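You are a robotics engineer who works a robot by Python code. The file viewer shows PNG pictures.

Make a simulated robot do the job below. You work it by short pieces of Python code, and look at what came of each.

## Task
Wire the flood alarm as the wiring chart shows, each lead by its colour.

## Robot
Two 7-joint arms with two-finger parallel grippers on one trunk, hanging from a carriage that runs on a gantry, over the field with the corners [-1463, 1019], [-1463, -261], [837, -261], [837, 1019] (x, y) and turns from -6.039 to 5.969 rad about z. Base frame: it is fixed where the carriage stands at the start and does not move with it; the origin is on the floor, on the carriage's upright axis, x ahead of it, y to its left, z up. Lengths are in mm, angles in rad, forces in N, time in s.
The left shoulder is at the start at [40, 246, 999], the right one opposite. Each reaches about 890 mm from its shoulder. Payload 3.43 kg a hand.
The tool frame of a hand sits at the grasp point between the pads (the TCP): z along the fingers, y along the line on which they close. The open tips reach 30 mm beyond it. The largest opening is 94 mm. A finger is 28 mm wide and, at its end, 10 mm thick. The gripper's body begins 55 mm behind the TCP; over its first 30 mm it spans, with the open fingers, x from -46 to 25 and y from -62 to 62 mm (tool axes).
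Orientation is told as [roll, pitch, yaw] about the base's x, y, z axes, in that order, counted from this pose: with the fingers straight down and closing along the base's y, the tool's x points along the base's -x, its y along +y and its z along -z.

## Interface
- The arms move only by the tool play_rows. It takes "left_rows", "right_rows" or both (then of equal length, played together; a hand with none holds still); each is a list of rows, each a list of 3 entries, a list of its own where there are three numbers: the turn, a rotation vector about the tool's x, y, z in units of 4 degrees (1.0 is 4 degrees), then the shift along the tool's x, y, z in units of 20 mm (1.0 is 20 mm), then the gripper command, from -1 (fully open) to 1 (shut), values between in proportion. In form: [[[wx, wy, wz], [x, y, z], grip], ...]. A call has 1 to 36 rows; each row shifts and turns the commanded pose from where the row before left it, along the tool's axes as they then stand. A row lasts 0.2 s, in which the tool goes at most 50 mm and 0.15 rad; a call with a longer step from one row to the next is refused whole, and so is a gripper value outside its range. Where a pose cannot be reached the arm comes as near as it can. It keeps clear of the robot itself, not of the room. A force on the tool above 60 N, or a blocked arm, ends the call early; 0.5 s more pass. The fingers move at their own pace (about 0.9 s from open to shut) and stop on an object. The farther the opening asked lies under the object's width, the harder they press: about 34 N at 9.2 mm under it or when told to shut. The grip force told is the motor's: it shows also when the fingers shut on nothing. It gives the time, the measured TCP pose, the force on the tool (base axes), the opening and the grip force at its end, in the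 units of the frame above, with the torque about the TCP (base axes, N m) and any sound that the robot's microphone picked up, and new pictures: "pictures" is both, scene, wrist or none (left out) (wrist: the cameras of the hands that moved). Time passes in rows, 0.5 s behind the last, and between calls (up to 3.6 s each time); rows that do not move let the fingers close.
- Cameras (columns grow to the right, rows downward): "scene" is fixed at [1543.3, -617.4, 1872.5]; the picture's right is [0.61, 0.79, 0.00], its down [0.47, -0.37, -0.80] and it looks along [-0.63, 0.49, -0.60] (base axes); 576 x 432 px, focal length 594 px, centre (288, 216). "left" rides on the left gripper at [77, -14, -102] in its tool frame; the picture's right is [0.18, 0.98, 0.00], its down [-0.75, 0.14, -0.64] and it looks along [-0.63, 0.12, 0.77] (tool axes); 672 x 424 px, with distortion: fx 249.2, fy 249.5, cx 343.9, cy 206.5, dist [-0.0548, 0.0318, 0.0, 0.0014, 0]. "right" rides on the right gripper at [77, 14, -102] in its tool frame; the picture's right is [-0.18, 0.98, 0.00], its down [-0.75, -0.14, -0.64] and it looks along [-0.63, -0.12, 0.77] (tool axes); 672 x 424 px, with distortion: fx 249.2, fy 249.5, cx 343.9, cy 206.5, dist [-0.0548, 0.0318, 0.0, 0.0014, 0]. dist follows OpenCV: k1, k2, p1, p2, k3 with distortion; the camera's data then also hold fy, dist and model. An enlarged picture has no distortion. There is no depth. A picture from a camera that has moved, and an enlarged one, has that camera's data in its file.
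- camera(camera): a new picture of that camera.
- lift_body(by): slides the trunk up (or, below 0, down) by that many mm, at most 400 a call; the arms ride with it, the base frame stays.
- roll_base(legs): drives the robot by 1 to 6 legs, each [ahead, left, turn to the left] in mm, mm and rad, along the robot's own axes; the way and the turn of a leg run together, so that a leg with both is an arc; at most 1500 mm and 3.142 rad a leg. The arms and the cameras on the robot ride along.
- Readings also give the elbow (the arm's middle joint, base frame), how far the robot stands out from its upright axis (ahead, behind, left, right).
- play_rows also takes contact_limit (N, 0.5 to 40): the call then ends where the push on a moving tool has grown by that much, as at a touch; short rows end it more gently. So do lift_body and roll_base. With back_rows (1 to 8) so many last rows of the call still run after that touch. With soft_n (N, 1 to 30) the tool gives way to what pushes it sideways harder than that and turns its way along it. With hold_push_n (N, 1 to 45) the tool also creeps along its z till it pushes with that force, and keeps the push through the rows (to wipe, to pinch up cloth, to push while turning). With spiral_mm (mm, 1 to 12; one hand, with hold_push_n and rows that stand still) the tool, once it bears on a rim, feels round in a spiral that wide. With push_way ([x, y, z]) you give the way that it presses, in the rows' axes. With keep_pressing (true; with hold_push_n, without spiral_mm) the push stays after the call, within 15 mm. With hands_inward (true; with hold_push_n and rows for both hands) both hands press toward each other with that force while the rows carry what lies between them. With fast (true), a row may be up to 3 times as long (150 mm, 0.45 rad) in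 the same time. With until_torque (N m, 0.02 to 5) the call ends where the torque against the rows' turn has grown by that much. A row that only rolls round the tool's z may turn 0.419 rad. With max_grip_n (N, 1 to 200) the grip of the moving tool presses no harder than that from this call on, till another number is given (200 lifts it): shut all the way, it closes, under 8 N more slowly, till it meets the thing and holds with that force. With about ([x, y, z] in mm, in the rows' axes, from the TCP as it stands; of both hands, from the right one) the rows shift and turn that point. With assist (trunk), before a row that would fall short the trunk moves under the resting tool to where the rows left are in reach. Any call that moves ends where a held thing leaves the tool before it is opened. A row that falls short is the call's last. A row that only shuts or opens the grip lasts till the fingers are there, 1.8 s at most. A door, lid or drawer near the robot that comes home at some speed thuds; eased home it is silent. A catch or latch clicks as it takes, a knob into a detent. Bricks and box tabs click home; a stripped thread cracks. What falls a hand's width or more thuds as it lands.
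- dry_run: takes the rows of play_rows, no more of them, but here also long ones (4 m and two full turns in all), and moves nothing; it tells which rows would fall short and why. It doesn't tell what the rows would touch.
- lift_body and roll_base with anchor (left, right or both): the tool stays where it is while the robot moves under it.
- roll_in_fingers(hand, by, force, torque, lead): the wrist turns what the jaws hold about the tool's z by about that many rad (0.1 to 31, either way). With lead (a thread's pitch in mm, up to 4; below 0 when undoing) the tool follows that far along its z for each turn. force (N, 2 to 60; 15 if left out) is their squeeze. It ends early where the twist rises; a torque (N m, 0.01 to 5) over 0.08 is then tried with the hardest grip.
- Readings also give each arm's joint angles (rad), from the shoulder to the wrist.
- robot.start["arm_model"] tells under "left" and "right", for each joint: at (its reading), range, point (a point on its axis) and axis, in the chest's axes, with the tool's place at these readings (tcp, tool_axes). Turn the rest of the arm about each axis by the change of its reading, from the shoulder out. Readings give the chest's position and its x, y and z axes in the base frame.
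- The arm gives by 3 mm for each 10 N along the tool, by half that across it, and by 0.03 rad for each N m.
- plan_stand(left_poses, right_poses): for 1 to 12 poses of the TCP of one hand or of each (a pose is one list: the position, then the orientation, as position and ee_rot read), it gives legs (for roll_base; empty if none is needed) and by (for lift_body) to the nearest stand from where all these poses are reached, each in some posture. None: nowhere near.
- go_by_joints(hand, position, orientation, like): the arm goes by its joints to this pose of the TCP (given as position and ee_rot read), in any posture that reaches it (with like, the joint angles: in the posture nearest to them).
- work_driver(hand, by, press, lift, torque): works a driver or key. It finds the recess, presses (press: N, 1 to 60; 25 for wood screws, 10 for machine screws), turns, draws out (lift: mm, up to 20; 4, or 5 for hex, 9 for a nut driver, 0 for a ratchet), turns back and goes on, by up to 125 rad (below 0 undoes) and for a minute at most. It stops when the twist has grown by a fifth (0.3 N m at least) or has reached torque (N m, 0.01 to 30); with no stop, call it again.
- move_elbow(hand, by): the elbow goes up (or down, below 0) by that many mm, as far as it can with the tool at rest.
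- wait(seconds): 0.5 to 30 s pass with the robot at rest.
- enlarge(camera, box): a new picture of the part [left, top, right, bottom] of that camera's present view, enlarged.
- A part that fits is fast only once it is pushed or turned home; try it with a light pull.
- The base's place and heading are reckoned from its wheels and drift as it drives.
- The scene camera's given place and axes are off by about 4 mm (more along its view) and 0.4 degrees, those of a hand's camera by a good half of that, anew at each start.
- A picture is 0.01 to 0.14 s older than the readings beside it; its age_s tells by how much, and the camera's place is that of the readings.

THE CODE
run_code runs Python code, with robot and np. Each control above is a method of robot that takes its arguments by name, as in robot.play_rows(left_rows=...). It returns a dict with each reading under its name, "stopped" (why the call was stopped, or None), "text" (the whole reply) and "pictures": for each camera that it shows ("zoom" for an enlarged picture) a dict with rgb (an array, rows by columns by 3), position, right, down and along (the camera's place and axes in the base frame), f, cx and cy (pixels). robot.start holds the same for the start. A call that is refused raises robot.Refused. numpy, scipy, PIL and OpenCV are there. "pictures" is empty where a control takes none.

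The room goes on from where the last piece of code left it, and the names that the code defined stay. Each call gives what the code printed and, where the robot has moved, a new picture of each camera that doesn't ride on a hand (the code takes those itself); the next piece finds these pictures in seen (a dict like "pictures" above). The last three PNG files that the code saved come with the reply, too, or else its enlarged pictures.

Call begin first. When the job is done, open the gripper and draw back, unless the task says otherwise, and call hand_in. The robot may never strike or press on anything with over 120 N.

Request:
begin()

```text
The code runs in /workdir/runs/start0.
time: 0.0
left_position: [281.6, 271.8, 1000.2]
left_ee_rot: [0.0, -0.001, -0.001]
left_contact_force: [0.0, 0.3, 0.4]
left_moment: [-0.01, -0.05, 0.01]
left_width: 94.0
left_gripper_force: 0.1
left_joint angles: [0.14, 2.409, 0.567, 2.382, -1.166, 1.018, 2.81]
left_elbow: [28.1, 460.6, 1265.8]
right_position: [532.0, -404.6, 1156.1]
right_ee_rot: [0.0, -0.001, 0.0]
right_contact_force: [0.2, 0.2, -0.2]
right_moment: [-0.02, -0.01, -0.01]
right_width: 93.8
right_gripper_force: 0.0
right_joint angles: [2.45, -0.065, 2.545, 0.834, -1.22, 2.011, 1.504]
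right_elbow: [279.5, -239.7, 1246.0]
trunk travel left (down, up): [-472.0, 309.0]
robot x, y, heading: [2.8, -3.6, -0.002]
stands out: [578.0, 94.0, 541.0, 467.0]
chest position: [0.1, 0.1, 998.6]
chest axes: [[1.0, 0.0, 0.0], [0.0, 1.0, 0.0], [0.0, 0.0, 1.0]]
at 0 s; pictures: scene
```

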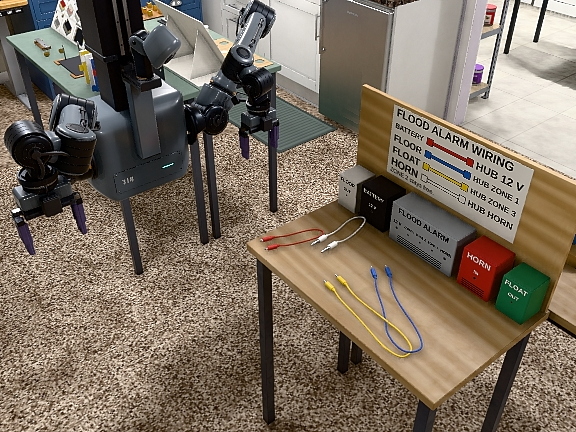

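```python
from PIL import Image
import cv2, json
def save(p,name):
    Image.fromarray(np.asarray(p['rgb']).astype(np.uint8)).save(name)
r=robot.enlarge(camera='scene',box=[380,95,540,245]); save(r['pictures']['zoom'],'a.png')
r=robot.enlarge(camera='scene',box=[330,160,560,330]); save(r['pictures']['zoom'],'b.png')
r=robot.enlarge(camera='scene',box=[240,200,450,370]); save(r['pictures']['zoom'],'c.png')
print({k:v for k,v in r['pictures']['zoom'].items() if k!='rgb'})
print(robot.start.keys()); print(robot.start['arm_model'])
```

```text
{'position': array([1543.3, -617.4, 1872.5]), 'right': array([0.6138, 0.7895, 0.    ]), 'down': array([ 0.471 , -0.3662, -0.8025]), 'along': array([-0.6336,  0.4926, -0.5966]), 'f': 1508.1, 'cx': 143.2, 'cy': 40.7, 'age_s': 0.02}
dict_keys(['stopped', 'text', 'time', 'left_position', 'left_ee_rot', 'left_contact_force', 'left_moment', 'left_width', 'left_gripper_force', 'left_joint angles', 'left_elbow', 'right_position', 'right_ee_rot', 'right_contact_force', 'right_moment', 'right_width', 'right_gripper_force', 'right_joint angles', 'right_elbow', 'trunk travel left (down, up)', 'robot x, y, heading', 'stands out', 'chest position', 'chest axes', 'pictures', 'arm_model'])
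{'left': {'at': [0.1405, 2.40908, 0.56688, 2.3815, -1.16588, 1.017, 2.80981], 'range': [[-1.15192, 2.96706], [-0.40143, 2.56563], [-2.56563, 2.56563], [0.03491, 2.51327], [-1.46608, 1.46608], [-2.00713, 2.00713], [-3.00197, 3.00197]], 'point': [[40.0, 173.2, 0.0], [40.0, 246.2, 0.0], [29.4, 314.2, 74.8], [29.3, 460.3, 264.2], [219.3, 250.6, 232.2], [282.1, 272.2, 191.1], [282.1, 272.2, 136.1]], 'axis': [[0.0, -1.0, 0.0], [0.9902, 0.0, 0.14], [0.1041, -0.6688, -0.7362], [0.6107, 0.6272, -0.4834], [-0.4973, -0.1714, -0.8505], [-0.3258, 0.9454, 0.0], [0.0, 0.0, 1.0]], 'slides': [False, False, False, False, False, False, False], 'tcp': [282.1, 272.2, 1.1], 'tool_axes': [[-1.0, 0.0, 0.0], [0.0, 1.0, 0.0], [0.0, 0.0, -1.0]]}, 'right': {'at': [2.45009, -0.06388, 2.54452, 0.83427, -1.21964, 2.00992, 1.50465], 'range': [[-1.15192, 2.96706], [-0.40143, 2.56563], [-2.56563, 2.56563], [0.03491, 2.51327], [-1.46608, 1.46608], [-2.00713, 2.00713], [-3.00197, 3.00197]], 'point': [[40.0, -173.2, 0.0], [40.0, -246.2, 0.0], [104.7, -239.7, 78.2], [276.2, -242.1, 244.9], [536.5, -334.3, 314.6], [531.8, -404.9, 347.8], [531.8, -404.9, 292.8]], 'axis': [[0.0, -1.0, 0.0], [0.7703, 0.0, -0.6376], [0.6363, 0.0639, 0.7688], [0.3994, 0.8253, -0.3993], [0.0281, 0.4243, 0.9051], [0.9978, -0.0661, 0.0], [0.0, 0.0, -1.0]], 'slides': [False, False, False, False, False, False, False], 'tcp': [531.8, -404.9, 157.8], 'tool_axes': [[-1.0, 0.0, 0.0], [0.0, 1.0, 0.0], [0.0, 0.0, -1.0]]}}
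at 0 s; pictures: a.png, b.png, c.png
```

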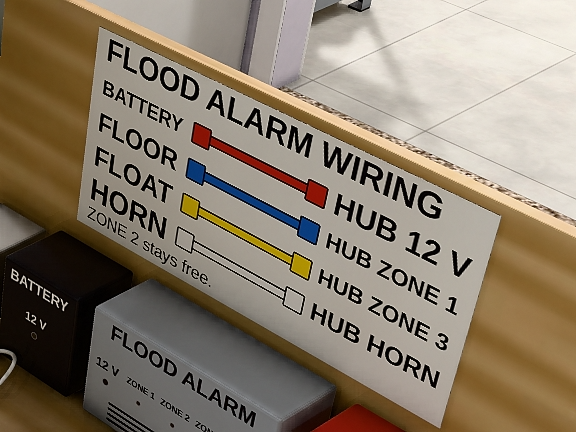

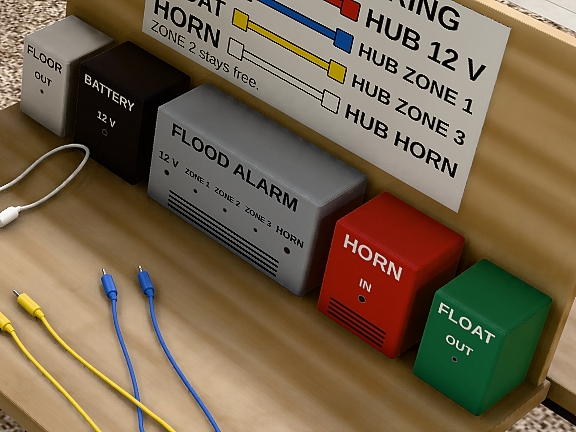

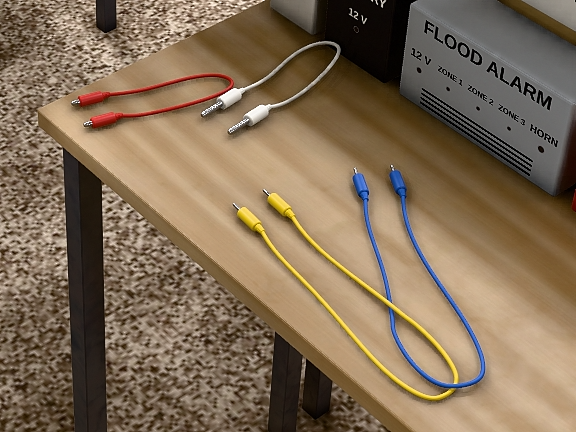

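```python
from scipy.spatial.transform import Rotation as Rot
np.set_printoptions(precision=2,suppress=True,linewidth=160)
R0=np.diag([-1.,1,-1])
def rpy2R(a): return Rot.from_euler('xyz',a).as_matrix()@R0
def R2rpy(R): return Rot.from_matrix(R@R0.T).as_euler('xyz')
S={'r':robot.start}
def upd(r):
    if 'left_position' in r: S['r']=r
    return r
def pose(h):
    r=S['r']; return np.array(r[h+'_position'],float), rpy2R(r[h+'_ee_rot'])
def ray(p,u,v):
    if p.get('dist') is not None:
        K=np.array([[p['f'],0,p['cx']],[0,p.get('fy',p['f']),p['cy']],[0,0,1.]])
        x,y=cv2.undistortPoints(np.array([[[u,v]]],float),K,np.array(p['dist'],float))[0,0]
    else:
        x=(u-p['cx'])/p['f']; y=(v-p['cy'])/p['f']
    d=np.array(p['along'])+x*np.array(p['right'])+y*np.array(p['down'])
    return np.array(p['position'],float), d/np.linalg.norm(d)
def onplane(p,u,v,val,ax=2):
    o,d=ray(p,u,v); return o+d*(val-o[ax])/d[ax]
def proj(p,X):
    q=np.array(X,float)-p['position']; c=np.array([q@p['right'],q@p['down'],q@p['along']])
    if p.get('dist') is not None:
        K=np.array([[p['f'],0,p['cx']],[0,p.get('fy',p['f']),p['cy']],[0,0,1.]])
        return cv2.projectPoints(c[None],np.zeros(3),np.zeros(3),K,np.array(p['dist'],float))[0][0,0]
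    return np.array([p['cx']+p['f']*c[0]/c[2],p['cy']+p['f']*c[1]/c[2]])
def tri(rays):
    A=np.zeros((3,3));b=np.zeros(3)
    for o,d in rays:
        M=np.eye(3)-np.outer(d,d);A+=M;b+=M@o
    X=np.linalg.solve(A,b)
    return X,[float(np.linalg.norm(np.cross(X-o,d))) for o,d in rays]
sc=robot.start['pictures']['scene']
print(onplane(sc,268,422,0))
for z in (780,820):
    print(z,[onplane(sc,*uv,z) for uv in [(247,243),(432,405),(339,203),(522,324),(548,312)]])
r=upd(robot.roll_base(legs=[[300,-250,0],[0,0,np.pi/2]]))
print(r['text'])
```

```text
[493.15 107.71   0.  ]
780 [array([413.76, 109.77, 780.  ]), array([1114.22,  110.21,  780.  ]), array([427.87, 455.18, 780.  ]), array([1093.3 ,  467.17,  780.  ]), array([1109.37,  554.55,  780.  ])]
820 [array([455.11,  83.15, 820.  ]), array([1129.93,   83.57,  820.  ]), array([468.71, 415.91, 820.  ]), array([1109.78,  427.46,  820.  ]), array([1125.26,  511.64,  820.  ])]
time: 6.2
left_position: [22.5, 41.4, 999.9]
left_ee_rot: [0.0, 0.0, 1.54]
left_contact_force: [0.2, -0.2, 0.3]
left_moment: [-0.05, -0.01, 0.02]
left_width: 94.0
left_gripper_force: 0.1
left_joint angles: [0.141, 2.409, 0.567, 2.382, -1.166, 1.018, 2.81]
left_elbow: [-173.1, -203.1, 1265.9]
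right_position: [708.2, 269.2, 1157.1]
right_ee_rot: [0.0, 0.001, 1.538]
right_contact_force: [0.6, -0.3, -0.7]
right_moment: [0.0, -0.02, 0.02]
right_width: 93.8
right_gripper_force: 0.0
right_joint angles: [2.45, -0.065, 2.545, 0.834, -1.22, 2.011, 1.504]
right_elbow: [537.7, 17.2, 1243.5]
trunk travel left (down, up): [-472.0, 309.0]
robot x, y, heading: [284.8, -254.0, 1.539]
stands out: [578.0, 94.0, 541.0, 467.0]
chest position: [286.7, -249.7, 999.1]
chest axes: [[0.0319, 0.9995, 0.0], [-0.9995, 0.0319, -0.0001], [-0.0001, 0.0, 1.0]]
at 6 s; pictures: scene
```

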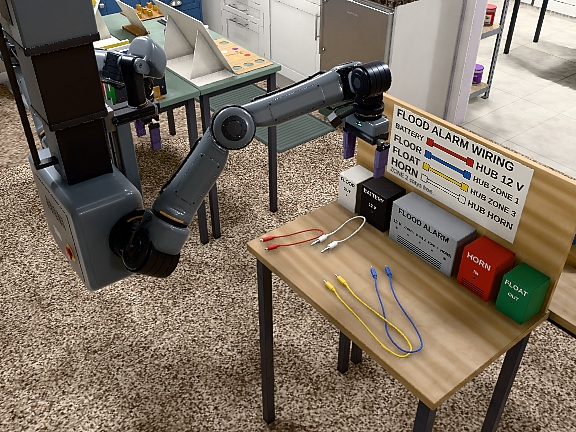

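```python
P={}
r=robot.camera(camera='right'); P['r0']=r['pictures']['right']; save(P['r0'],'a.png')
print({k:v for k,v in P['r0'].items() if k!='rgb'})
r=upd(robot.roll_base(legs=[[0,0,0.032],[15,-490,0]]))
print(r['text'])
r=robot.camera(camera='left'); P['l0']=r['pictures']['left']; save(P['l0'],'b.png')
r=robot.camera(camera='right'); P['r1']=r['pictures']['right']; save(P['r1'],'c.png')
```

```text
{'position': array([ 691.1,  192.8, 1258.3]), 'right': array([-0.98,  0.22,  0.  ]), 'down': array([0.17, 0.75, 0.64]), 'along': array([ 0.14,  0.63, -0.77]), 'f': 249.2, 'cx': 343.9, 'cy': 206.5, 'fy': 249.5, 'dist': array([-0.05,  0.03,  0.  ,  0.  ,  0.  ]), 'model': 'radial', 'age_s': 0.025}
time: 9.6
left_position: [510.5, 47.4, 999.5]
left_ee_rot: [0.0, 0.001, 1.571]
left_contact_force: [-0.1, -0.5, -0.3]
left_moment: [0.0, 0.01, 0.04]
left_width: 94.0
left_gripper_force: 0.0
left_joint angles: [0.14, 2.409, 0.567, 2.382, -1.166, 1.018, 2.81]
left_elbow: [322.3, -202.8, 1263.1]
right_position: [1185.4, 299.5, 1155.3]
right_ee_rot: [0.0, -0.001, 1.574]
right_contact_force: [-0.3, -0.2, 0.5]
right_moment: [0.01, -0.04, 0.01]
right_width: 93.8
right_gripper_force: 0.1
right_joint angles: [2.45, -0.065, 2.545, 0.834, -1.22, 2.011, 1.504]
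right_elbow: [1025.7, 42.6, 1246.2]
trunk travel left (down, up): [-472.0, 309.0]
robot x, y, heading: [785.2, -234.9, 1.577]
stands out: [578.0, 94.0, 541.0, 467.0]
chest position: [783.7, -234.2, 998.5]
chest axes: [[-0.0015, 1.0, -0.0001], [-1.0, -0.0015, 0.0004], [0.0004, 0.0001, 1.0]]
at 10 s; pictures: scene, a.png, b.png, c.png
```

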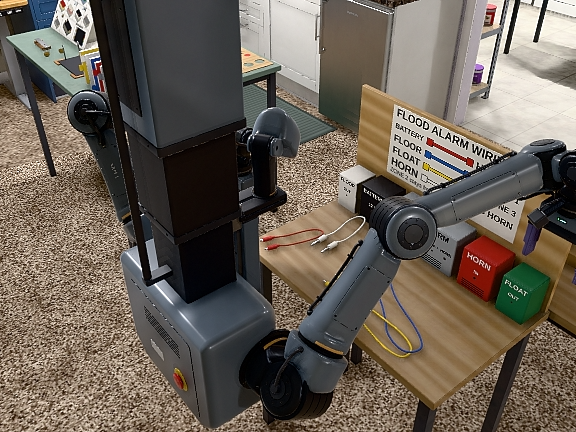

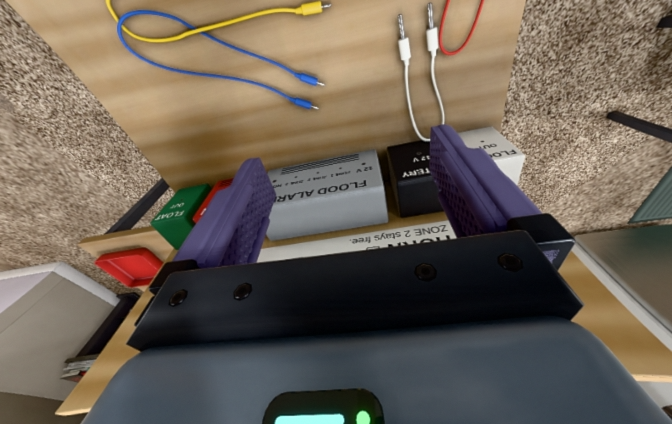

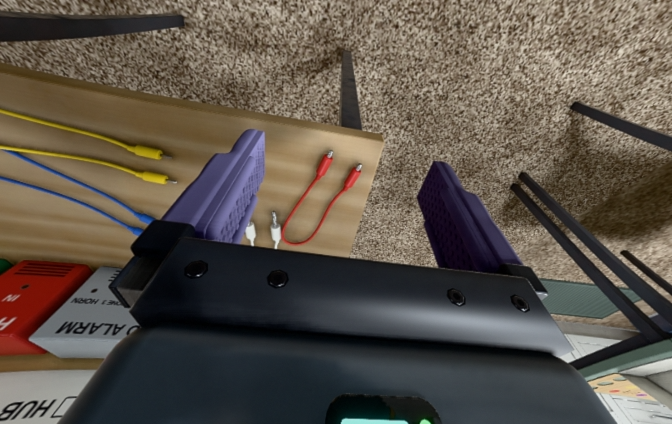

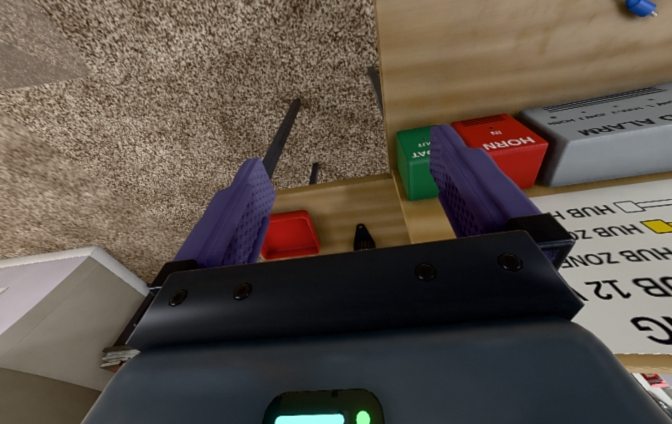

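```python
zc=dict(position=np.array([1543.3,-617.4,1872.5]),right=np.array([0.6138,0.7895,0]),down=np.array([0.471,-0.3662,-0.8025]),along=np.array([-0.6336,0.4926,-0.5966]),f=1508.1,cx=143.2,cy=40.7)
print('blue1',tri([ray(zc,356,168),ray(P['r0'],325,85)]))
print('blue2',tri([ray(zc,392,165),ray(P['r0'],319,108)]))
print('white1',tri([ray(zc,202,115),ray(P['r0'],431,3)]))
print('white2',tri([ray(zc,228,132),ray(P['r0'],401,14),]))
print('red1',tri([ray(zc,72,103),ray(P['l0'],361,164)]))
print('red2',tri([ray(zc,83,125),ray(P['l0'],331,150)]))
print('yel1',tri([ray(zc,234,203),ray(P['l0'],172,157)]))
print('yel2',tri([ray(zc,264,188),ray(P['l0'],178,182),ray(P['r0'],331,5)]))
print('corner',tri([ray(zc,38,112),ray(P['l0'],383,135)]))
print(P['r0']['along'].tolist())
```

```text
blue1 (array([743.15, 288.96, 823.71]), [1.6240150719587336, 1.6240150719589108])
blue2 (array([762.82, 322.42, 823.74]), [1.7974398804004688, 1.797439880400399])
white1 (array([573.33, 219.48, 819.58]), [0.8332935851341055, 0.8332935851340629])
white2 (array([614.66, 222.26, 821.27]), [1.3084108037197044, 1.3084108037196145])
red1 (array([473.33, 119.42, 826.22]), [4.564134813638216, 4.564134813638113])
red2 (array([513.33, 105.86, 828.15]), [4.9697010754259585, 4.9697010754260225])
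yel1 (array([707.47, 152.06, 828.75]), [3.4090601716333753, 3.4090601716333477])
yel2 (array([709.09, 191.55, 828.21]), [3.4499107421527646, 2.858514922739833, 0.7474566170534895])
corner (array([454.32,  84.12, 816.17]), [1.7991734494827885, 1.799173449482823])
[0.1381, 0.6281, -0.7658]
at 10 s; pictures: none, as the robot has not moved
```

```python
import time
G={'left':-1.0,'right':-1.0}
def gw(w): return float(np.clip(1-2*w/94.,-1,1))
def ori(yaw_deg,tilt_deg=0,roll_deg=0): return rpy2R([np.radians(roll_deg),-np.radians(tilt_deg),np.radians(yaw_deg)])
def mkrows(p0,Ra,p1,Rb,g,step=40.,rstep=0.12,n=None):
    p0=np.array(p0,float);p1=np.array(p1,float)
    rv=Rot.from_matrix(Ra.T@Rb).as_rotvec()
    if n is None: n=int(max(1,np.ceil(np.linalg.norm(p1-p0)/step),np.ceil(np.linalg.norm(rv)/rstep)))
    rows=[];R=Ra
    for i in range(n):
        d=R.T@((p1-p0)/n)
        rows.append([(np.degrees(rv/n)/4).tolist(),(d/20).tolist(),float(g)])
        R=R@Rot.from_rotvec(rv/n).as_matrix()
    return rows
def pathrows(h,wps,g=None,step=40.,rstep=0.12,start=None):
    p,R=pose(h) if start is None else start; rows=[]
    if g is None: g=G[h]
    for p1,R1 in wps:
        if R1 is None: R1=R
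        if p1 is None: p1=p
        rows+=mkrows(p,R,p1,R1,g,step,rstep); p,R=np.array(p1,float),R1
    return rows
def st(h):
    r=S['r']
    print(h,'t',r['time'],'pos',np.array(r[h+'_position']),'rpy',np.degrees(r[h+'_ee_rot']),'F',np.array(r[h+'_contact_force']),'M',np.array(r[h+'_moment']),'w',r[h+'_width'],'gf',r[h+'_gripper_force'],'\n   q',np.array(r[h+'_joint angles']),'elbow',np.array(r[h+'_elbow']),'stopped',r['stopped'])
def extra(r):
    known=('time','left_','right_','trunk travel','robot x','stands out','chest ')
    for l in r['text'].split('\n'):
        if l.strip() and not l.startswith(known): print('   >>',l)
def play(h,rows,quiet=False,**kw):
    for i in range(0,len(rows),36):
        r=upd(robot.play_rows(**{h+'_rows':rows[i:i+36]},**kw)); extra(r)
        G[h]=rows[i:i+36][-1][2]
        if r['stopped']: break
    if not quiet: st(h)
    return r
def go(h,wps,g=None,step=40.,rstep=0.12,quiet=False,**kw):
    return play(h,pathrows(h,wps,g,step,rstep),quiet,**kw)
def dry(h,wps,step=40.,rstep=0.12):
    rows=pathrows(h,wps,None,step,rstep)
    if len(rows)>36: rows=pathrows(h,wps,None,step*3,rstep*3)
    r=robot.dry_run(**{h+'_rows':rows}); print(h,len(rows),r['text']); return r
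dry('left',[((600,280,960),ori(90,45))])
dry('right',[((960,280,960),ori(90,45))])
```

```text
left 7 every row is in reach
right 8 right hand would fall short: row 1, 2, 3, 4, 5, 6, 7, 8 (row 1: joint 3, 5, 6 at its end (1 is at the shoulder); short by 19.0 mm and 0.052 rad; another posture of the arm reaches the last pose; with assist the robot looks for a place from which the rows are in reach)
at 10 s; pictures: scene
```

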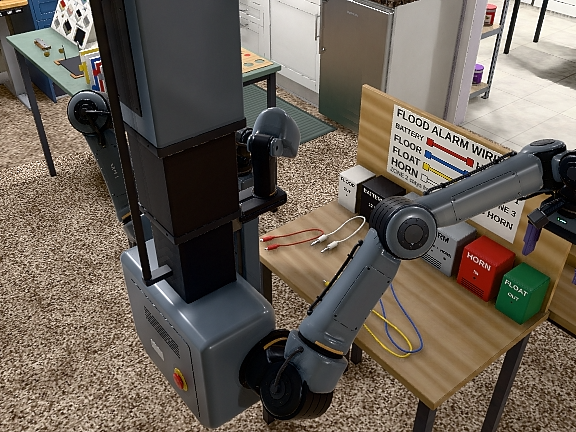

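```python
from scipy.optimize import least_squares
AM=robot.start['arm_model']
def chest():
    r=S['r']; return np.array(r['chest position'],float), np.array(r['chest axes'],float).T
def fk(h,q,ch=None,full=False):
    m=AM[h]; R=np.eye(3);t=np.zeros(3);pts=[]
    for i in range(7):
        a=np.array(m['axis'][i]);a=a/np.linalg.norm(a);p=np.array(m['point'][i])
        pts.append(R@p+t)
        Ri=Rot.from_rotvec(a*(q[i]-m['at'][i])).as_matrix()
        t=R@(p-Ri@p)+t;R=R@Ri
    c,C=chest() if ch is None else ch
    X=C@(R@np.array(m['tcp'])+t)+c; RR=C@R@np.array(m['tool_axes']).T
    if full: return X,RR,[C@p+c for p in pts]
    return X,RR
for h in ('left','right'):
    print(fk(h,S['r'][h+'_joint angles'])[0],pose(h)[0])
def ik(h,p,R,q0,ch=None,wm=0.5):
    rg=np.array(AM[h]['range']);mid=rg.mean(1);hw=(rg[:,1]-rg[:,0])/2
    def f(q):
        X,RR=fk(h,q,ch)
        return np.r_[(X-p),300*Rot.from_matrix(RR@R.T).as_rotvec(),wm*((q-mid)/hw)**3]
    s=least_squares(f,np.clip(q0,rg[:,0]+1e-3,rg[:,1]-1e-3),bounds=(rg[:,0],rg[:,1]),max_nfev=80)
    e=np.linalg.norm(s.fun[:6]); return s.x,e,np.min(np.minimum(s.x-rg[:,0],rg[:,1]-s.x))
def iks(h,p,R,ch=None,n=10,seed=0):
    rg=np.array(AM[h]['range']);rs=np.random.RandomState(seed);out=[]
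    for i in range(n):
        q,e,m=ik(h,np.array(p,float),R,rs.uniform(rg[:,0],rg[:,1])*0.7+0.3*rg.mean(1),ch,wm=2)
        if e<1.5 and not any(np.abs(q-o[0]).max()<0.3 for o in out): out.append((q,m,fk(h,q,ch,True)[2][3]))
    return sorted(out,key=lambda o:-o[1])
c,C=chest()
t0=time.time()
for dz in (0,200):
    ch=(c+[0,0,dz],C)
    for nm,h,p,R in [('ins','right',(960,390,890),ori(90,30)),('insL','left',(600,390,890),ori(90,30)),('yel','right',(740,160,850),ori(175,30)),('yelL','left',(740,160,850),ori(175,30)),('red','left',(490,140,850),ori(-110,30)),('redR','right',(490,140,850),ori(-110,30)),('red0','left',(490,140,850),ori(-110,0))]:
        for o in iks(h,p,R,ch,n=8): print(dz,nm,o[0],round(o[1],2),o[2])
print(time.time()-t0)
```

```text
[511.12  47.18 999.44] [510.5  47.4 999.5]
[1187.02  298.46 1156.19] [1185.4  299.5 1155.3]
0 ins [ 2.08  0.55 -1.94  1.63 -1.2  -0.03  2.65] 0.26 [1180.89   77.25 1137.97]
0 ins [ 0.78 -0.   -0.2   1.75  0.11 -2.01  0.09] 0.0 [1022.03   66.96  779.96]
0 insL [ 2.08  0.56 -1.93  1.63 -1.2  -0.03  2.64] 0.27 [ 381.38   74.37 1136.72]
0 insL [ 0.78  0.01 -0.2   1.75  0.14 -2.01  0.06] 0.0 [539.94  66.49 780.43]
0 yel [ 1.9   0.48 -1.67  2.08 -0.94  0.18  1.81] 0.43 [1157.46  105.77 1097.08]
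0 yelL [ 2.46 -0.24 -2.19  1.81 -1.22  0.78 -1.56] 0.16 [ 642.93   24.08 1236.97]
0 red0 [-0.44  2.32  0.56  2.28 -1.1   0.49 -0.72] 0.24 [ 301.06  -68.33 1208.22]
200 ins [ 0.44  0.03 -0.28  1.67  0.38 -1.58 -0.1 ] 0.43 [1030.38  -22.6   904.35]
200 ins [ 1.43  0.61 -1.59  1.56 -1.13 -0.52  2.41] 0.33 [1198.51   98.89 1157.76]
200 insL [ 0.44  0.02 -0.26  1.67  0.38 -1.58 -0.12] 0.43 [536.89 -23.88 904.28]
200 insL [ 1.43  0.63 -1.58  1.56 -1.13 -0.52  2.39] 0.34 [ 363.92   95.15 1157.18]
200 yel [ 1.32  0.47 -1.66  1.93 -0.92 -0.23  1.41] 0.55 [1153.65  112.82 1118.27]
200 yelL [ 1.87 -0.29 -2.29  1.64 -1.29  0.34 -1.46] 0.11 [ 657.85  114.75 1273.32]
200 red [ 1.88  0.54 -2.42  1.78 -1.25  0.49 -0.88] 0.14 [ 379.56   98.94 1267.06]
200 red0 [ 1.74  1.03 -2.07  2.14 -1.22 -0.12 -0.85] 0.24 [ 261.22    3.27 1216.57]
200 red0 [-1.01  2.36  0.51  2.17 -0.83 -0.01 -0.75] 0.14 [ 308.06   31.45 1308.39]
13.086623907089233
at 10 s; pictures: none, as the robot has not moved
```

```python
r=upd(robot.lift_body(by=220)); extra(r); print(r['chest position'])
qref=np.array([1.43,0.63,-1.58,1.56,-1.13,-0.52,2.39])
for h,p in (('right',(1000,150,1100)),('left',(570,150,1100))):
    R=ori(90,30)
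    q,e,m=ik(h,np.array(p,float),R,qref,wm=2); print(h,q,e,m)
    try:
        r=upd(robot.go_by_joints(hand=h,position=list(p),orientation=R2rpy(R).tolist(),like=q.tolist())); extra(r); st(h)
    except robot.Refused as ex: print('refused',ex)
```

```text
[782.6, -233.5, 1218.1]
right [ 2.15  1.04 -1.69  2.51 -1.47 -0.01  3.  ] 27.46726713484276 2.220446049250313e-16
refused it found no way there; nothing moved
left [ 2.14  1.03 -1.67  2.51 -1.47 -0.01  3.  ] 29.7525497647726 2.220446049250313e-16
refused it found no way there; nothing moved
at 13 s; pictures: scene
```

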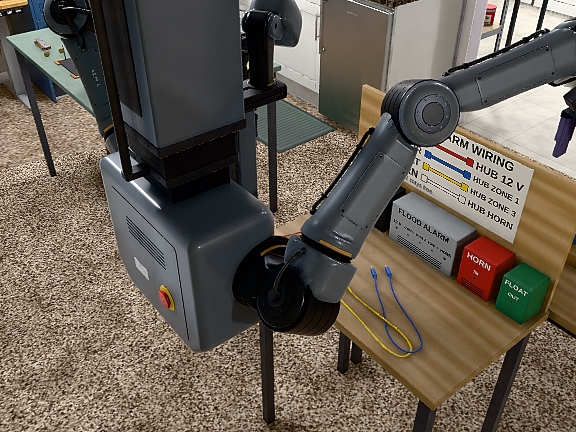

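```python
for h,p in (('right',(980,270,1040)),('left',(590,270,1040))):
    R=ori(90,25)
    q,e,m=ik(h,np.array(p,float),R,qref,wm=2); print(h,q,e,m)
    if e<2:
      try:
        r=upd(robot.go_by_joints(hand=h,position=list(p),orientation=R2rpy(R).tolist(),like=q.tolist())); extra(r); st(h)
      except robot.Refused as ex: print('refused',ex)
```

```text
right [ 2.1   0.74 -2.    2.1  -1.22 -0.12  2.89] 0.027849871639627117 0.10772072289709334
right t 24.1 pos [ 980.   268.9 1039.2] rpy [ -0.11 -24.92  90.01] F [-0.5  0.3  0.3] M [0.01 0.03 0.02] w 93.8 gf 0.0 
   q [ 2.04  0.75 -1.93  2.09 -1.26 -0.14  2.88] elbow [1238.7   50.7 1332.6] stopped None
left [ 2.1   0.72 -2.    2.09 -1.22 -0.12  2.9 ] 0.02792481844216581 0.09845913480923363
left t 28.9 pos [ 590.2  268.5 1039.7] rpy [  0.06 -24.75  89.78] F [0.4 0.2 0.7] M [ 0.01 -0.01  0.  ] w 94.0 gf 0.0 
   q [ 2.13  0.71 -2.04  2.09 -1.18 -0.1   2.9 ] elbow [ 335.6   45.7 1349.5] stopped None
at 29 s; pictures: scene
```

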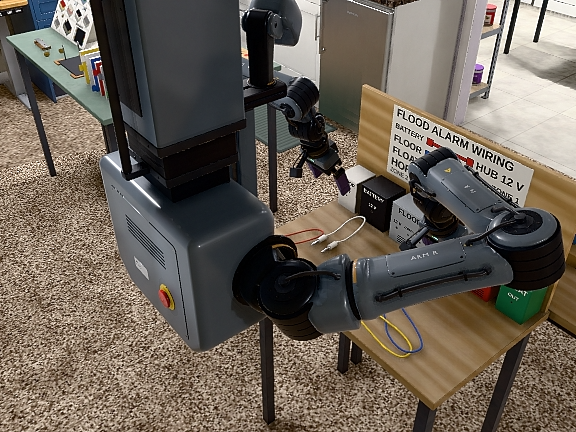

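```python
def shot(h,name=None,fn=None):
    p=robot.camera(camera=h)['pictures'][h]
    if name:P[name]=p
    if fn: save(p,fn)
    return p
def zoom(h,box,name=None,fn=None):
    p=robot.enlarge(camera=h,box=[int(round(b)) for b in box])['pictures']['zoom']
    if name:P[name]=p
    if fn: save(p,fn)
    return p
dry('left',[((590,310,930),ori(90,40))]);dry('right',[((980,310,930),ori(90,40))])
go('left',[((590,310,930),ori(90,40))]);go('right',[((980,310,930),ori(90,40))])
shot('left','l1','a.png');shot('right','r2','b.png')
```

```text
left 3 every row is in reach
right 3 every row is in reach
   >> left joints allow a turn about the tool's z of: [5.934, -0.349]
left t 30.0 pos [589.  313.5 931.8] rpy [ -0.17 -40.16  90.18] F [0.3 0.7 0.1] M [-0.03  0.03 -0.01] w 94.0 gf 0.1 
   q [ 1.77  0.73 -2.07  2.02 -0.92 -0.67  2.72] elbow [ 330.9   72.1 1257.3] stopped None
   >> right joints allow a turn about the tool's z of: [0.349, -5.934]
right t 31.6 pos [980.6 310.3 931.8] rpy [  0.   -39.94  89.95] F [-1.2  0.5  0.7] M [0.02 0.01 0.03] w 93.8 gf 0.0 
   q [ 1.79  0.74 -2.08  2.03 -0.92 -0.67  2.73] elbow [1235.8   70.5 1262.3] stopped None
at 32 s; pictures: scene, a.png, b.png
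```

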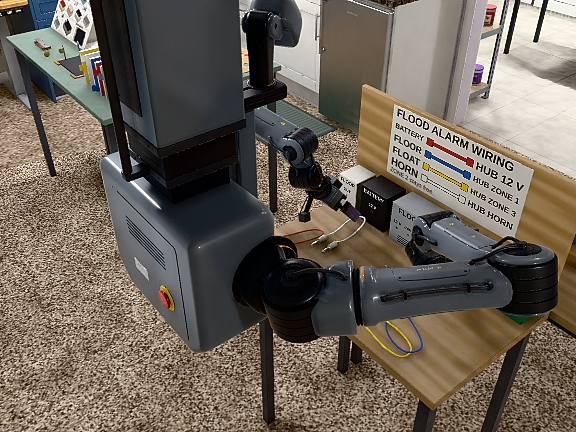

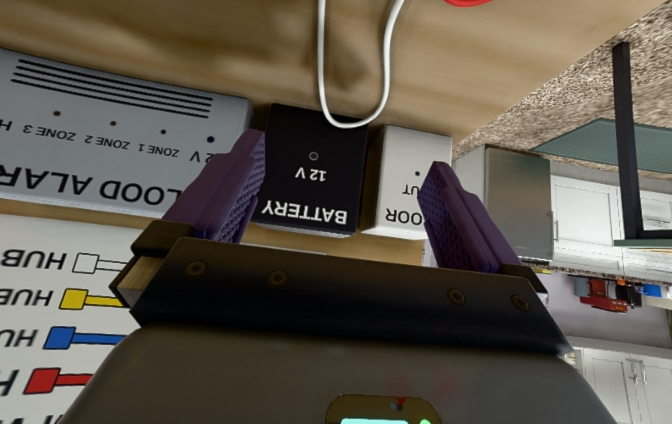

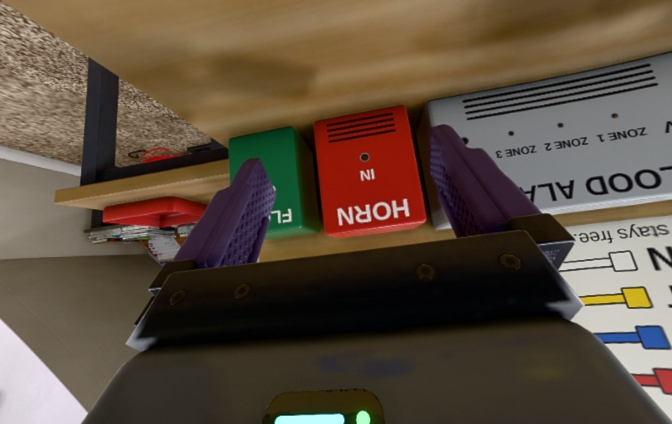

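```python
print('Z1',tri([ray(P['l1'],163,131.5),ray(P['r2'],615,116)]))
print('Z2',tri([ray(P['l1'],113,123),ray(P['r2'],561,125)]))
print('Z3',tri([ray(P['l1'],57,113),ray(P['r2'],511,133)]))
for nm,p,uv in [('FLOOR','l1',(417,173)),('BAT','l1',(314,156)),('12V','l1',(210,139)),('HORN','r2',(364.5,157)),('HH','r2',(465,140))]:
    print(nm,onplane(P[p],*uv,420,1))
zoom('left',[274,126,354,186],fn='a.png');zoom('left',[145,105,225,165],fn='b.png');z=zoom('right',[324,127,404,187],fn='c.png')
print({k:v for k,v in z.items() if k!='rgb'},z['rgb'].shape)
```

```text
Z1 (array([749.13, 417.9 , 872.01]), [0.17049178152205874, 0.17049178152207056])
Z2 (array([790.95, 417.75, 871.94]), [0.0753410028896312, 0.07534100288948806])
Z3 (array([833.2 , 418.16, 871.78]), [0.017992978833596195, 0.017992978833487043])
FLOOR [504.69 420.   870.14]
BAT [610.26 420.   870.77]
12V [708.38 420.   870.83]
HORN [969.17 420.   871.69]
HH [873.6  420.   870.76]
{'position': array([966.7, 187.9, 960.6]), 'right': array([-0.98,  0.14,  0.12]), 'down': array([0.14, 0.16, 0.98]), 'along': array([ 0.12,  0.98, -0.18]), 'f': 1738.0, 'cx': 195.0, 'cy': 558.1, 'age_s': 0.04} (422, 672, 3)
at 32 s; pictures: a.png, b.png, c.png
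```

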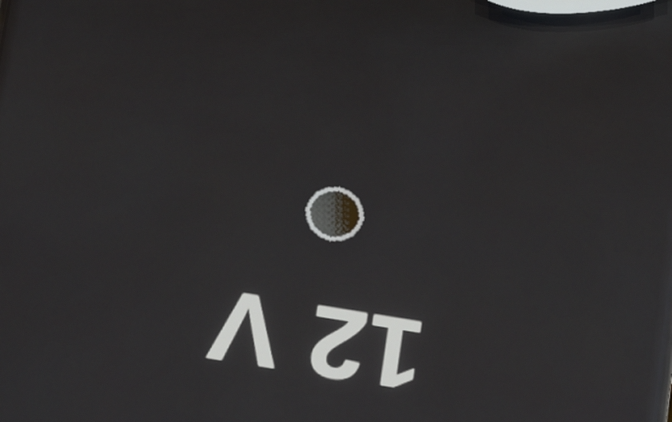

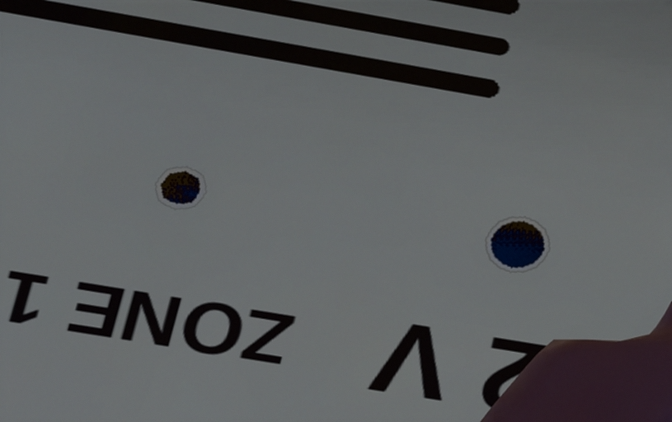

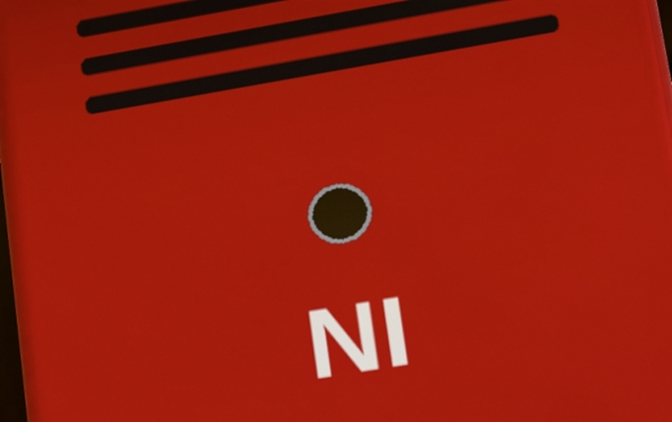

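```python
SOCK={'FLOOR':np.array([504.7,418,872.]),'BAT':np.array([610.3,418,872.]),'12V':np.array([707.2,418,872.]),'Z1':np.array([749.1,418,872.]),'Z2':np.array([791,418,872.]),'Z3':np.array([833.2,418,872.]),'HH':np.array([875,418,872.]),'HORN':np.array([969,418,872.]),'FLOAT':np.array([1073,418,872.])}
def projN(p,X):
    q=np.asarray(X,float)-p['position']; z=q@p['along']
    return np.stack([p['cx']+p['f']*(q@p['right'])/z,p['cy']+p['f']*(q@p['down'])/z],-1)
def rect(p,c,ex,ey,hw,hh,res):
    a=np.arange(-hw,hw+1e-6,res);b=np.arange(-hh,hh+1e-6,res)
    A,B=np.meshgrid(a,b);X=np.array(c)+A[...,None]*np.array(ex)+B[...,None]*np.array(ey)
    uv=projN(p,X).astype(np.float32)-OFF
    return cv2.remap(np.asarray(p['rgb']),uv[...,0],uv[...,1],cv2.INTER_LINEAR)
OFF=0.0
def zoomat(h,X,half_mm,p=None,name=None,fn=None,minpx=20):
    if p is None:p=shot(h)
    uv=proj(p,X); d=np.linalg.norm(np.array(X)-p['position']); s=max(minpx,half_mm*250/d)
    box=[uv[0]-s*1.585,uv[1]-s,uv[0]+s*1.585,uv[1]+s]
    box=[max(0,box[0]),max(0,box[1]),min(672,box[2]),min(424,box[3])]
    return zoom(h,box,name,fn)
def findsock(z,X,hw=9,res=0.06):
    im=rect(z,X,(1,0,0),(0,0,-1),hw,hw,res)
    g=cv2.GaussianBlur(np.log(im.astype(np.float32)+12),(0,0),1.5)
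    gx=np.stack([cv2.Sobel(g[...,k],cv2.CV_32F,1,0) for k in range(3)],-1);gy=np.stack([cv2.Sobel(g[...,k],cv2.CV_32F,0,1) for k in range(3)],-1)
    gx=gx.sum(-1);gy=gy.sum(-1);m=np.hypot(gx,gy);cap=np.percentile(m,97)+1e-6;s=np.minimum(m,cap)/(m+1e-6);gx*=s;gy*=s
    best=None
    for rad in np.arange(1.6,3.9,0.06):
        n=int(rad/res)+4;yy,xx=np.mgrid[-n:n+1,-n:n+1];rr=np.hypot(xx,yy)+1e-6;w=np.exp(-0.5*((rr-rad/res)/1.2)**2);w/=w.sum()
        sc_=cv2.filter2D(gx,-1,(w*xx/rr).astype(np.float32))+cv2.filter2D(gy,-1,(w*yy/rr).astype(np.float32))
        i=np.unravel_index(np.argmax(sc_),sc_.shape)
        if best is None or sc_[i]>best[0]:best=(sc_[i],i,rad)
    s,i,rad=best
    Y=np.array(X)+np.array([i[1]*res-hw,0,-(i[0]*res-hw)])
    vis=np.ascontiguousarray(np.clip(im.astype(float)*(160/max(40,np.percentile(im,90))),0,255).astype(np.uint8));cv2.circle(vis,(int(i[1]),int(i[0])),int(rad/res),(0,255,0),1)
    return Y,rad,s/cap,vis
OBS=[];VIS=[]
def survey(h,names):
    p=shot(h);tp=pose(h)
    for nm in names:
        uv=proj(p,SOCK[nm])
        if not(35<uv[0]<640 and 22<uv[1]<230): continue
        z=zoomat(h,SOCK[nm],14,p)
        Y,rad,s,vis=findsock(z,SOCK[nm])
        OBS.append(dict(h=h,nm=nm,z={k:v for k,v in z.items() if k!='rgb'},uv=projN(z,Y),Y=Y,rad=rad,s=s,tp=tp))
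        v=cv2.resize(vis,(130,130),interpolation=cv2.INTER_AREA);cv2.putText(v,'%d %s'%(len(OBS)-1,nm),(2,12),0,0.45,(255,255,0),1);VIS.append(v)
        print(len(OBS)-1,h,nm,Y,round(rad,2),round(float(s),2))
def sheet(V,fn,cols=8):
    V=list(V)
    while len(V)%cols:V.append(np.zeros_like(V[0]))
    Image.fromarray(np.vstack([np.hstack(V[i:i+cols]) for i in range(0,len(V),cols)])).save(fn)
survey('left',['FLOOR','BAT','12V','Z1','Z2','Z3']);survey('right',['Z1','Z2','Z3','HH','HORN'])
go('left',[((520,330,935),ori(90,35))]);go('right',[((1060,330,935),ori(90,35))])
survey('left',['FLOOR','BAT','12V']);survey('right',['HH','HORN','FLOAT'])
sheet(VIS,'a.png')
```

```text
0 left FLOOR [505.06 418.   871.4 ] 2.26 0.96
1 left BAT [610.6 418.  871.7] 3.22 0.85
2 left 12V [706.9  418.   871.88] 3.28 0.98
3 left Z1 [748.98 418.   871.94] 2.26 0.97
4 left Z2 [791.06 418.   872.06] 2.26 0.97
5 left Z3 [833.02 418.   872.18] 2.26 0.97
6 right Z1 [749.22 418.   871.88] 2.26 0.97
7 right Z2 [791.24 418.   872.  ] 2.26 0.97
8 right Z3 [833.2  418.   872.12] 2.26 0.97
9 right HH [875.   418.   872.24] 3.58 0.56
10 right HORN [969.  418.  872.6] 3.64 0.96
   >> left joints allow a turn about the tool's z of: [5.585, -0.524]
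left t 32.4 pos [520.3 331.3 935.3] rpy [  0.06 -34.95  90.01] F [-0.3 -0.1 -0.4] M [ 0.01  0.05 -0.02] w 94.0 gf 0.1 
   q [ 1.82  0.89 -2.08  1.94 -0.88 -0.48  2.52] elbow [ 292.7   40.3 1258.4] stopped None
   >> right joints allow a turn about the tool's z of: [0.524, -5.585]
right t 33.4 pos [1057.4  330.8  934.9] rpy [  0.   -35.12  89.9 ] F [-0.7  0.2  0. ] M [ 0.02 -0.01 -0.01] w 93.8 gf 0.0 
   q [ 1.8   0.92 -2.09  1.94 -0.84 -0.48  2.46] elbow [1282.2   29.9 1262.6] stopped None
11 left FLOOR [506.08 418.   873.08] 2.2 0.97
12 left BAT [611.26 418.   873.02] 2.86 0.33
13 left 12V [706.36 418.   873.14] 3.22 0.98
14 right HH [873.26 418.   871.34] 3.76 0.98
15 right HORN [977.7  418.   879.98] 1.6 0.33
16 right FLOAT [1075.7   418.    871.76] 2.26 0.96
at 33 s; pictures: scene, a.png
```

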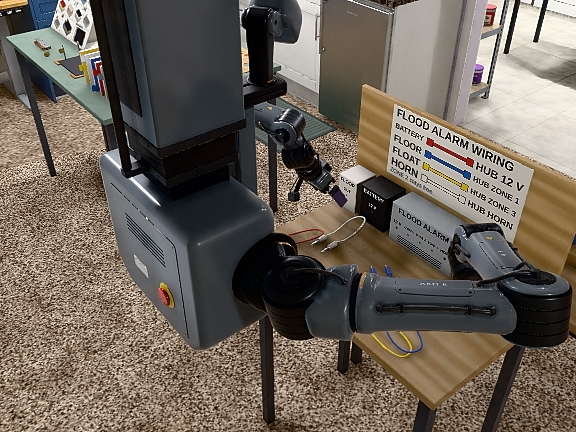

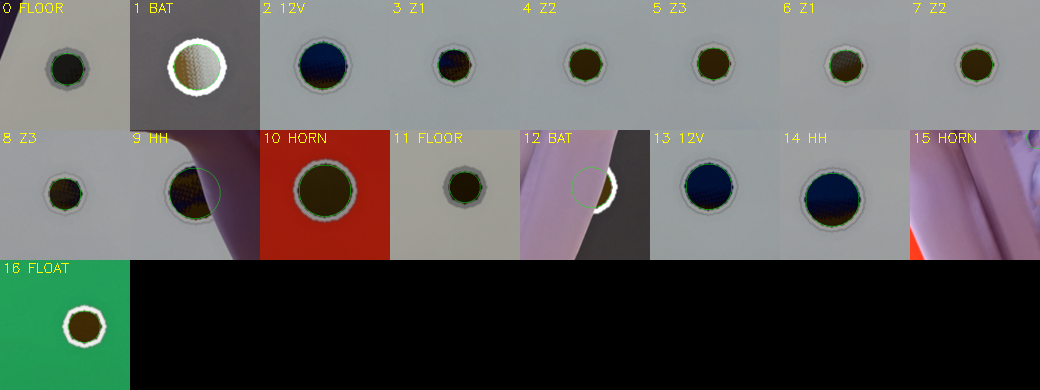

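```python
SOCK['FLOAT'][0]=1075
ALL=list(SOCK)
n0=len(VIS)
for p,R in [((600,330,950),ori(75,20)),((700,335,930),ori(90,35)),((760,335,930),ori(70,35)),((690,320,945),ori(110,35)),((560,300,980),ori(90,25))]:
    go('left',[(p,R)],quiet=True);robot.wait(seconds=0.5);upd(robot.wait(seconds=0.5));survey('left',ALL)
for p,R in [((970,330,950),ori(105,20)),((870,335,930),ori(90,35)),((810,335,930),ori(110,35)),((880,320,945),ori(70,35)),((1020,300,980),ori(90,25))]:
    go('right',[(p,R)],quiet=True);upd(robot.wait(seconds=1));survey('right',ALL)
sheet(VIS[n0:],'a.png',10)
```

```text
>> left joints allow a turn about the tool's z of: [5.585, -0.698]
17 left FLOOR [505.   418.   876.62] 1.66 0.34
18 left BAT [610.24 418.   876.98] 3.16 0.96
19 left 12V [698.44 418.   864.14] 1.66 0.4
20 left Z1 [741.06 418.   867.8 ] 1.72 0.35
21 left Z2 [788.06 418.   877.22] 2.2 0.98
22 left Z3 [829.48 418.   877.4 ] 2.2 0.98
23 left HH [870.98 418.   877.28] 3.64 0.97
24 left HORN [963.66 418.   877.52] 3.58 0.87
   >> left joints allow a turn about the tool's z of: [6.283, -0.175]
25 left FLOOR [505.06 418.   871.82] 2.26 0.97
26 left BAT [601.9 418.  876.5] 1.6 0.36
27 left 12V [706.48 418.   872.24] 3.28 0.98
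28 left Z1 [748.5  418.   872.24] 2.26 0.97
29 left Z2 [790.52 418.   872.3 ] 2.26 0.95
30 left Z3 [832.42 418.   872.36] 2.26 0.97
31 left HH [874.34 418.   872.42] 3.7 0.98
   >> left joints allow a turn about the tool's z of: [5.934, -1.047]
32 left BAT [609.58 418.   871.88] 3.22 0.95
33 left 12V [704.44 418.   866.78] 1.66 0.39
34 left Z1 [747.72 418.   872.  ] 2.26 0.97
35 left Z2 [789.74 418.   872.  ] 2.26 0.97
36 left Z3 [831.64 418.   872.  ] 2.26 0.97
37 left HH [869.36 418.   872.3 ] 2.02 0.41
38 left HORN [967.5  418.   872.12] 3.64 0.97
39 left FLOAT [1074.16  418.    872.18] 2.2 0.97
   >> left hand out of reach, approached as far as the arm can: row 5 (row 5: joint 5, 7 at its end (1 is at the shoulder); short by 10.0 mm and 0.105 rad)
   >> left joints allow a turn about the tool's z of: [6.283, 0.0]
40 left FLOOR [507.28 418.   873.44] 2.26 0.97
41 left BAT [612.4  418.   873.38] 3.22 0.96
42 left 12V [708.58 418.   873.38] 3.28 0.98
43 left Z1 [750.72 418.   873.26] 2.26 0.97
44 left Z2 [792.8 418.  873.2] 2.2 0.95
45 left Z3 [834.88 418.   873.26] 2.26 0.97
46 left HH [876.92 418.   873.14] 3.7 0.98
   >> left joints allow a turn about the tool's z of: [5.76, -0.349]
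47 left FLOOR [505.96 418.   873.92] 2.26 0.98
48 left BAT [611.26 418.   874.16] 3.22 0.95
49 left 12V [707.44 418.   874.34] 3.22 0.98
50 left Z1 [749.46 418.   874.4 ] 2.26 0.97
51 left Z2 [791.6  418.   874.46] 2.26 0.97
52 left Z3 [833.56 418.   874.58] 2.26 0.97
   >> right joints allow a turn about the tool's z of: [0.698, -5.585]
53 right 12V [707.14 418.   872.36] 3.22 0.99
54 right Z1 [749.34 418.   872.36] 2.26 0.98
55 right Z2 [786.08 418.   868.28] 2.08 0.36
56 right Z3 [829.48 418.   880.1 ] 1.6 0.36
57 right HH [875.96 418.   872.66] 3.7 0.96
58 right HORN [970.2 418.  872.9] 3.7 0.97
59 right FLOAT [1077.22  418.    873.14] 2.2 0.96
   >> right joints allow a turn about the tool's z of: [0.175, -6.109]
60 right 12V [704.14 418.   869.3 ] 3.28 0.98
61 right Z1 [746.7  418.   869.42] 2.26 0.97
62 right Z2 [795.86 418.   866.78] 2.26 0.33
63 right Z3 [831.7 418.  869.6] 2.26 0.97
64 right HH [874.16 418.   869.72] 3.76 0.98
65 right HORN [962.1  418.   872.24] 1.6 0.37
66 right FLOAT [1076.98  418.    870.2 ] 2.26 0.96
   >> right joints allow a turn about the tool's z of: [1.047, -5.934]
67 right FLOOR [503.5 418.  869. ] 2.26 0.98
68 right BAT [610.18 418.   869.48] 3.22 0.96
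69 right 12V [707.5  418.   869.84] 3.28 0.97
70 right Z1 [750.   418.   869.96] 2.26 0.97
71 right Z2 [792.5  418.   870.08] 2.26 0.97
72 right Z3 [834.94 418.   870.2 ] 2.26 0.97
73 right HH [877.4  418.   870.32] 3.7 0.68
74 right HORN [972.12 418.   870.74] 3.7 0.96
   >> right hand out of reach, approached as far as the arm can: row 5 (row 5: joint 5, 7 at its end (1 is at the shoulder); short by 12.0 mm and 0.105 rad)
   >> right joints allow a turn about the tool's z of: [0.0, -6.283]
75 right 12V [704.62 418.   871.28] 3.28 0.98
76 right Z1 [746.76 418.   871.28] 2.26 0.97
77 right Z2 [795.38 418.   875.9 ] 1.66 0.42
78 right Z3 [830.92 418.   871.4 ] 2.26 0.97
79 right HH [872.96 418.   871.46] 3.7 0.98
80 right HORN [977.16 418.   881.  ] 3.1 0.37
81 right FLOAT [1073.5   418.    871.64] 2.2 0.97
   >> right joints allow a turn about the tool's z of: [0.349, -5.76]
82 right Z1 [745.14 418.   871.46] 2.26 0.97
83 right Z2 [787.58 418.   871.58] 2.26 0.97
84 right Z3 [830.02 418.   871.76] 2.26 0.98
85 right HH [872.42 418.   871.88] 3.76 0.98
86 right HORN [967.14 418.   872.18] 3.7 0.97
87 right FLOAT [1074.7   418.    872.42] 2.2 0.97
at 56 s; pictures: scene, a.png
```

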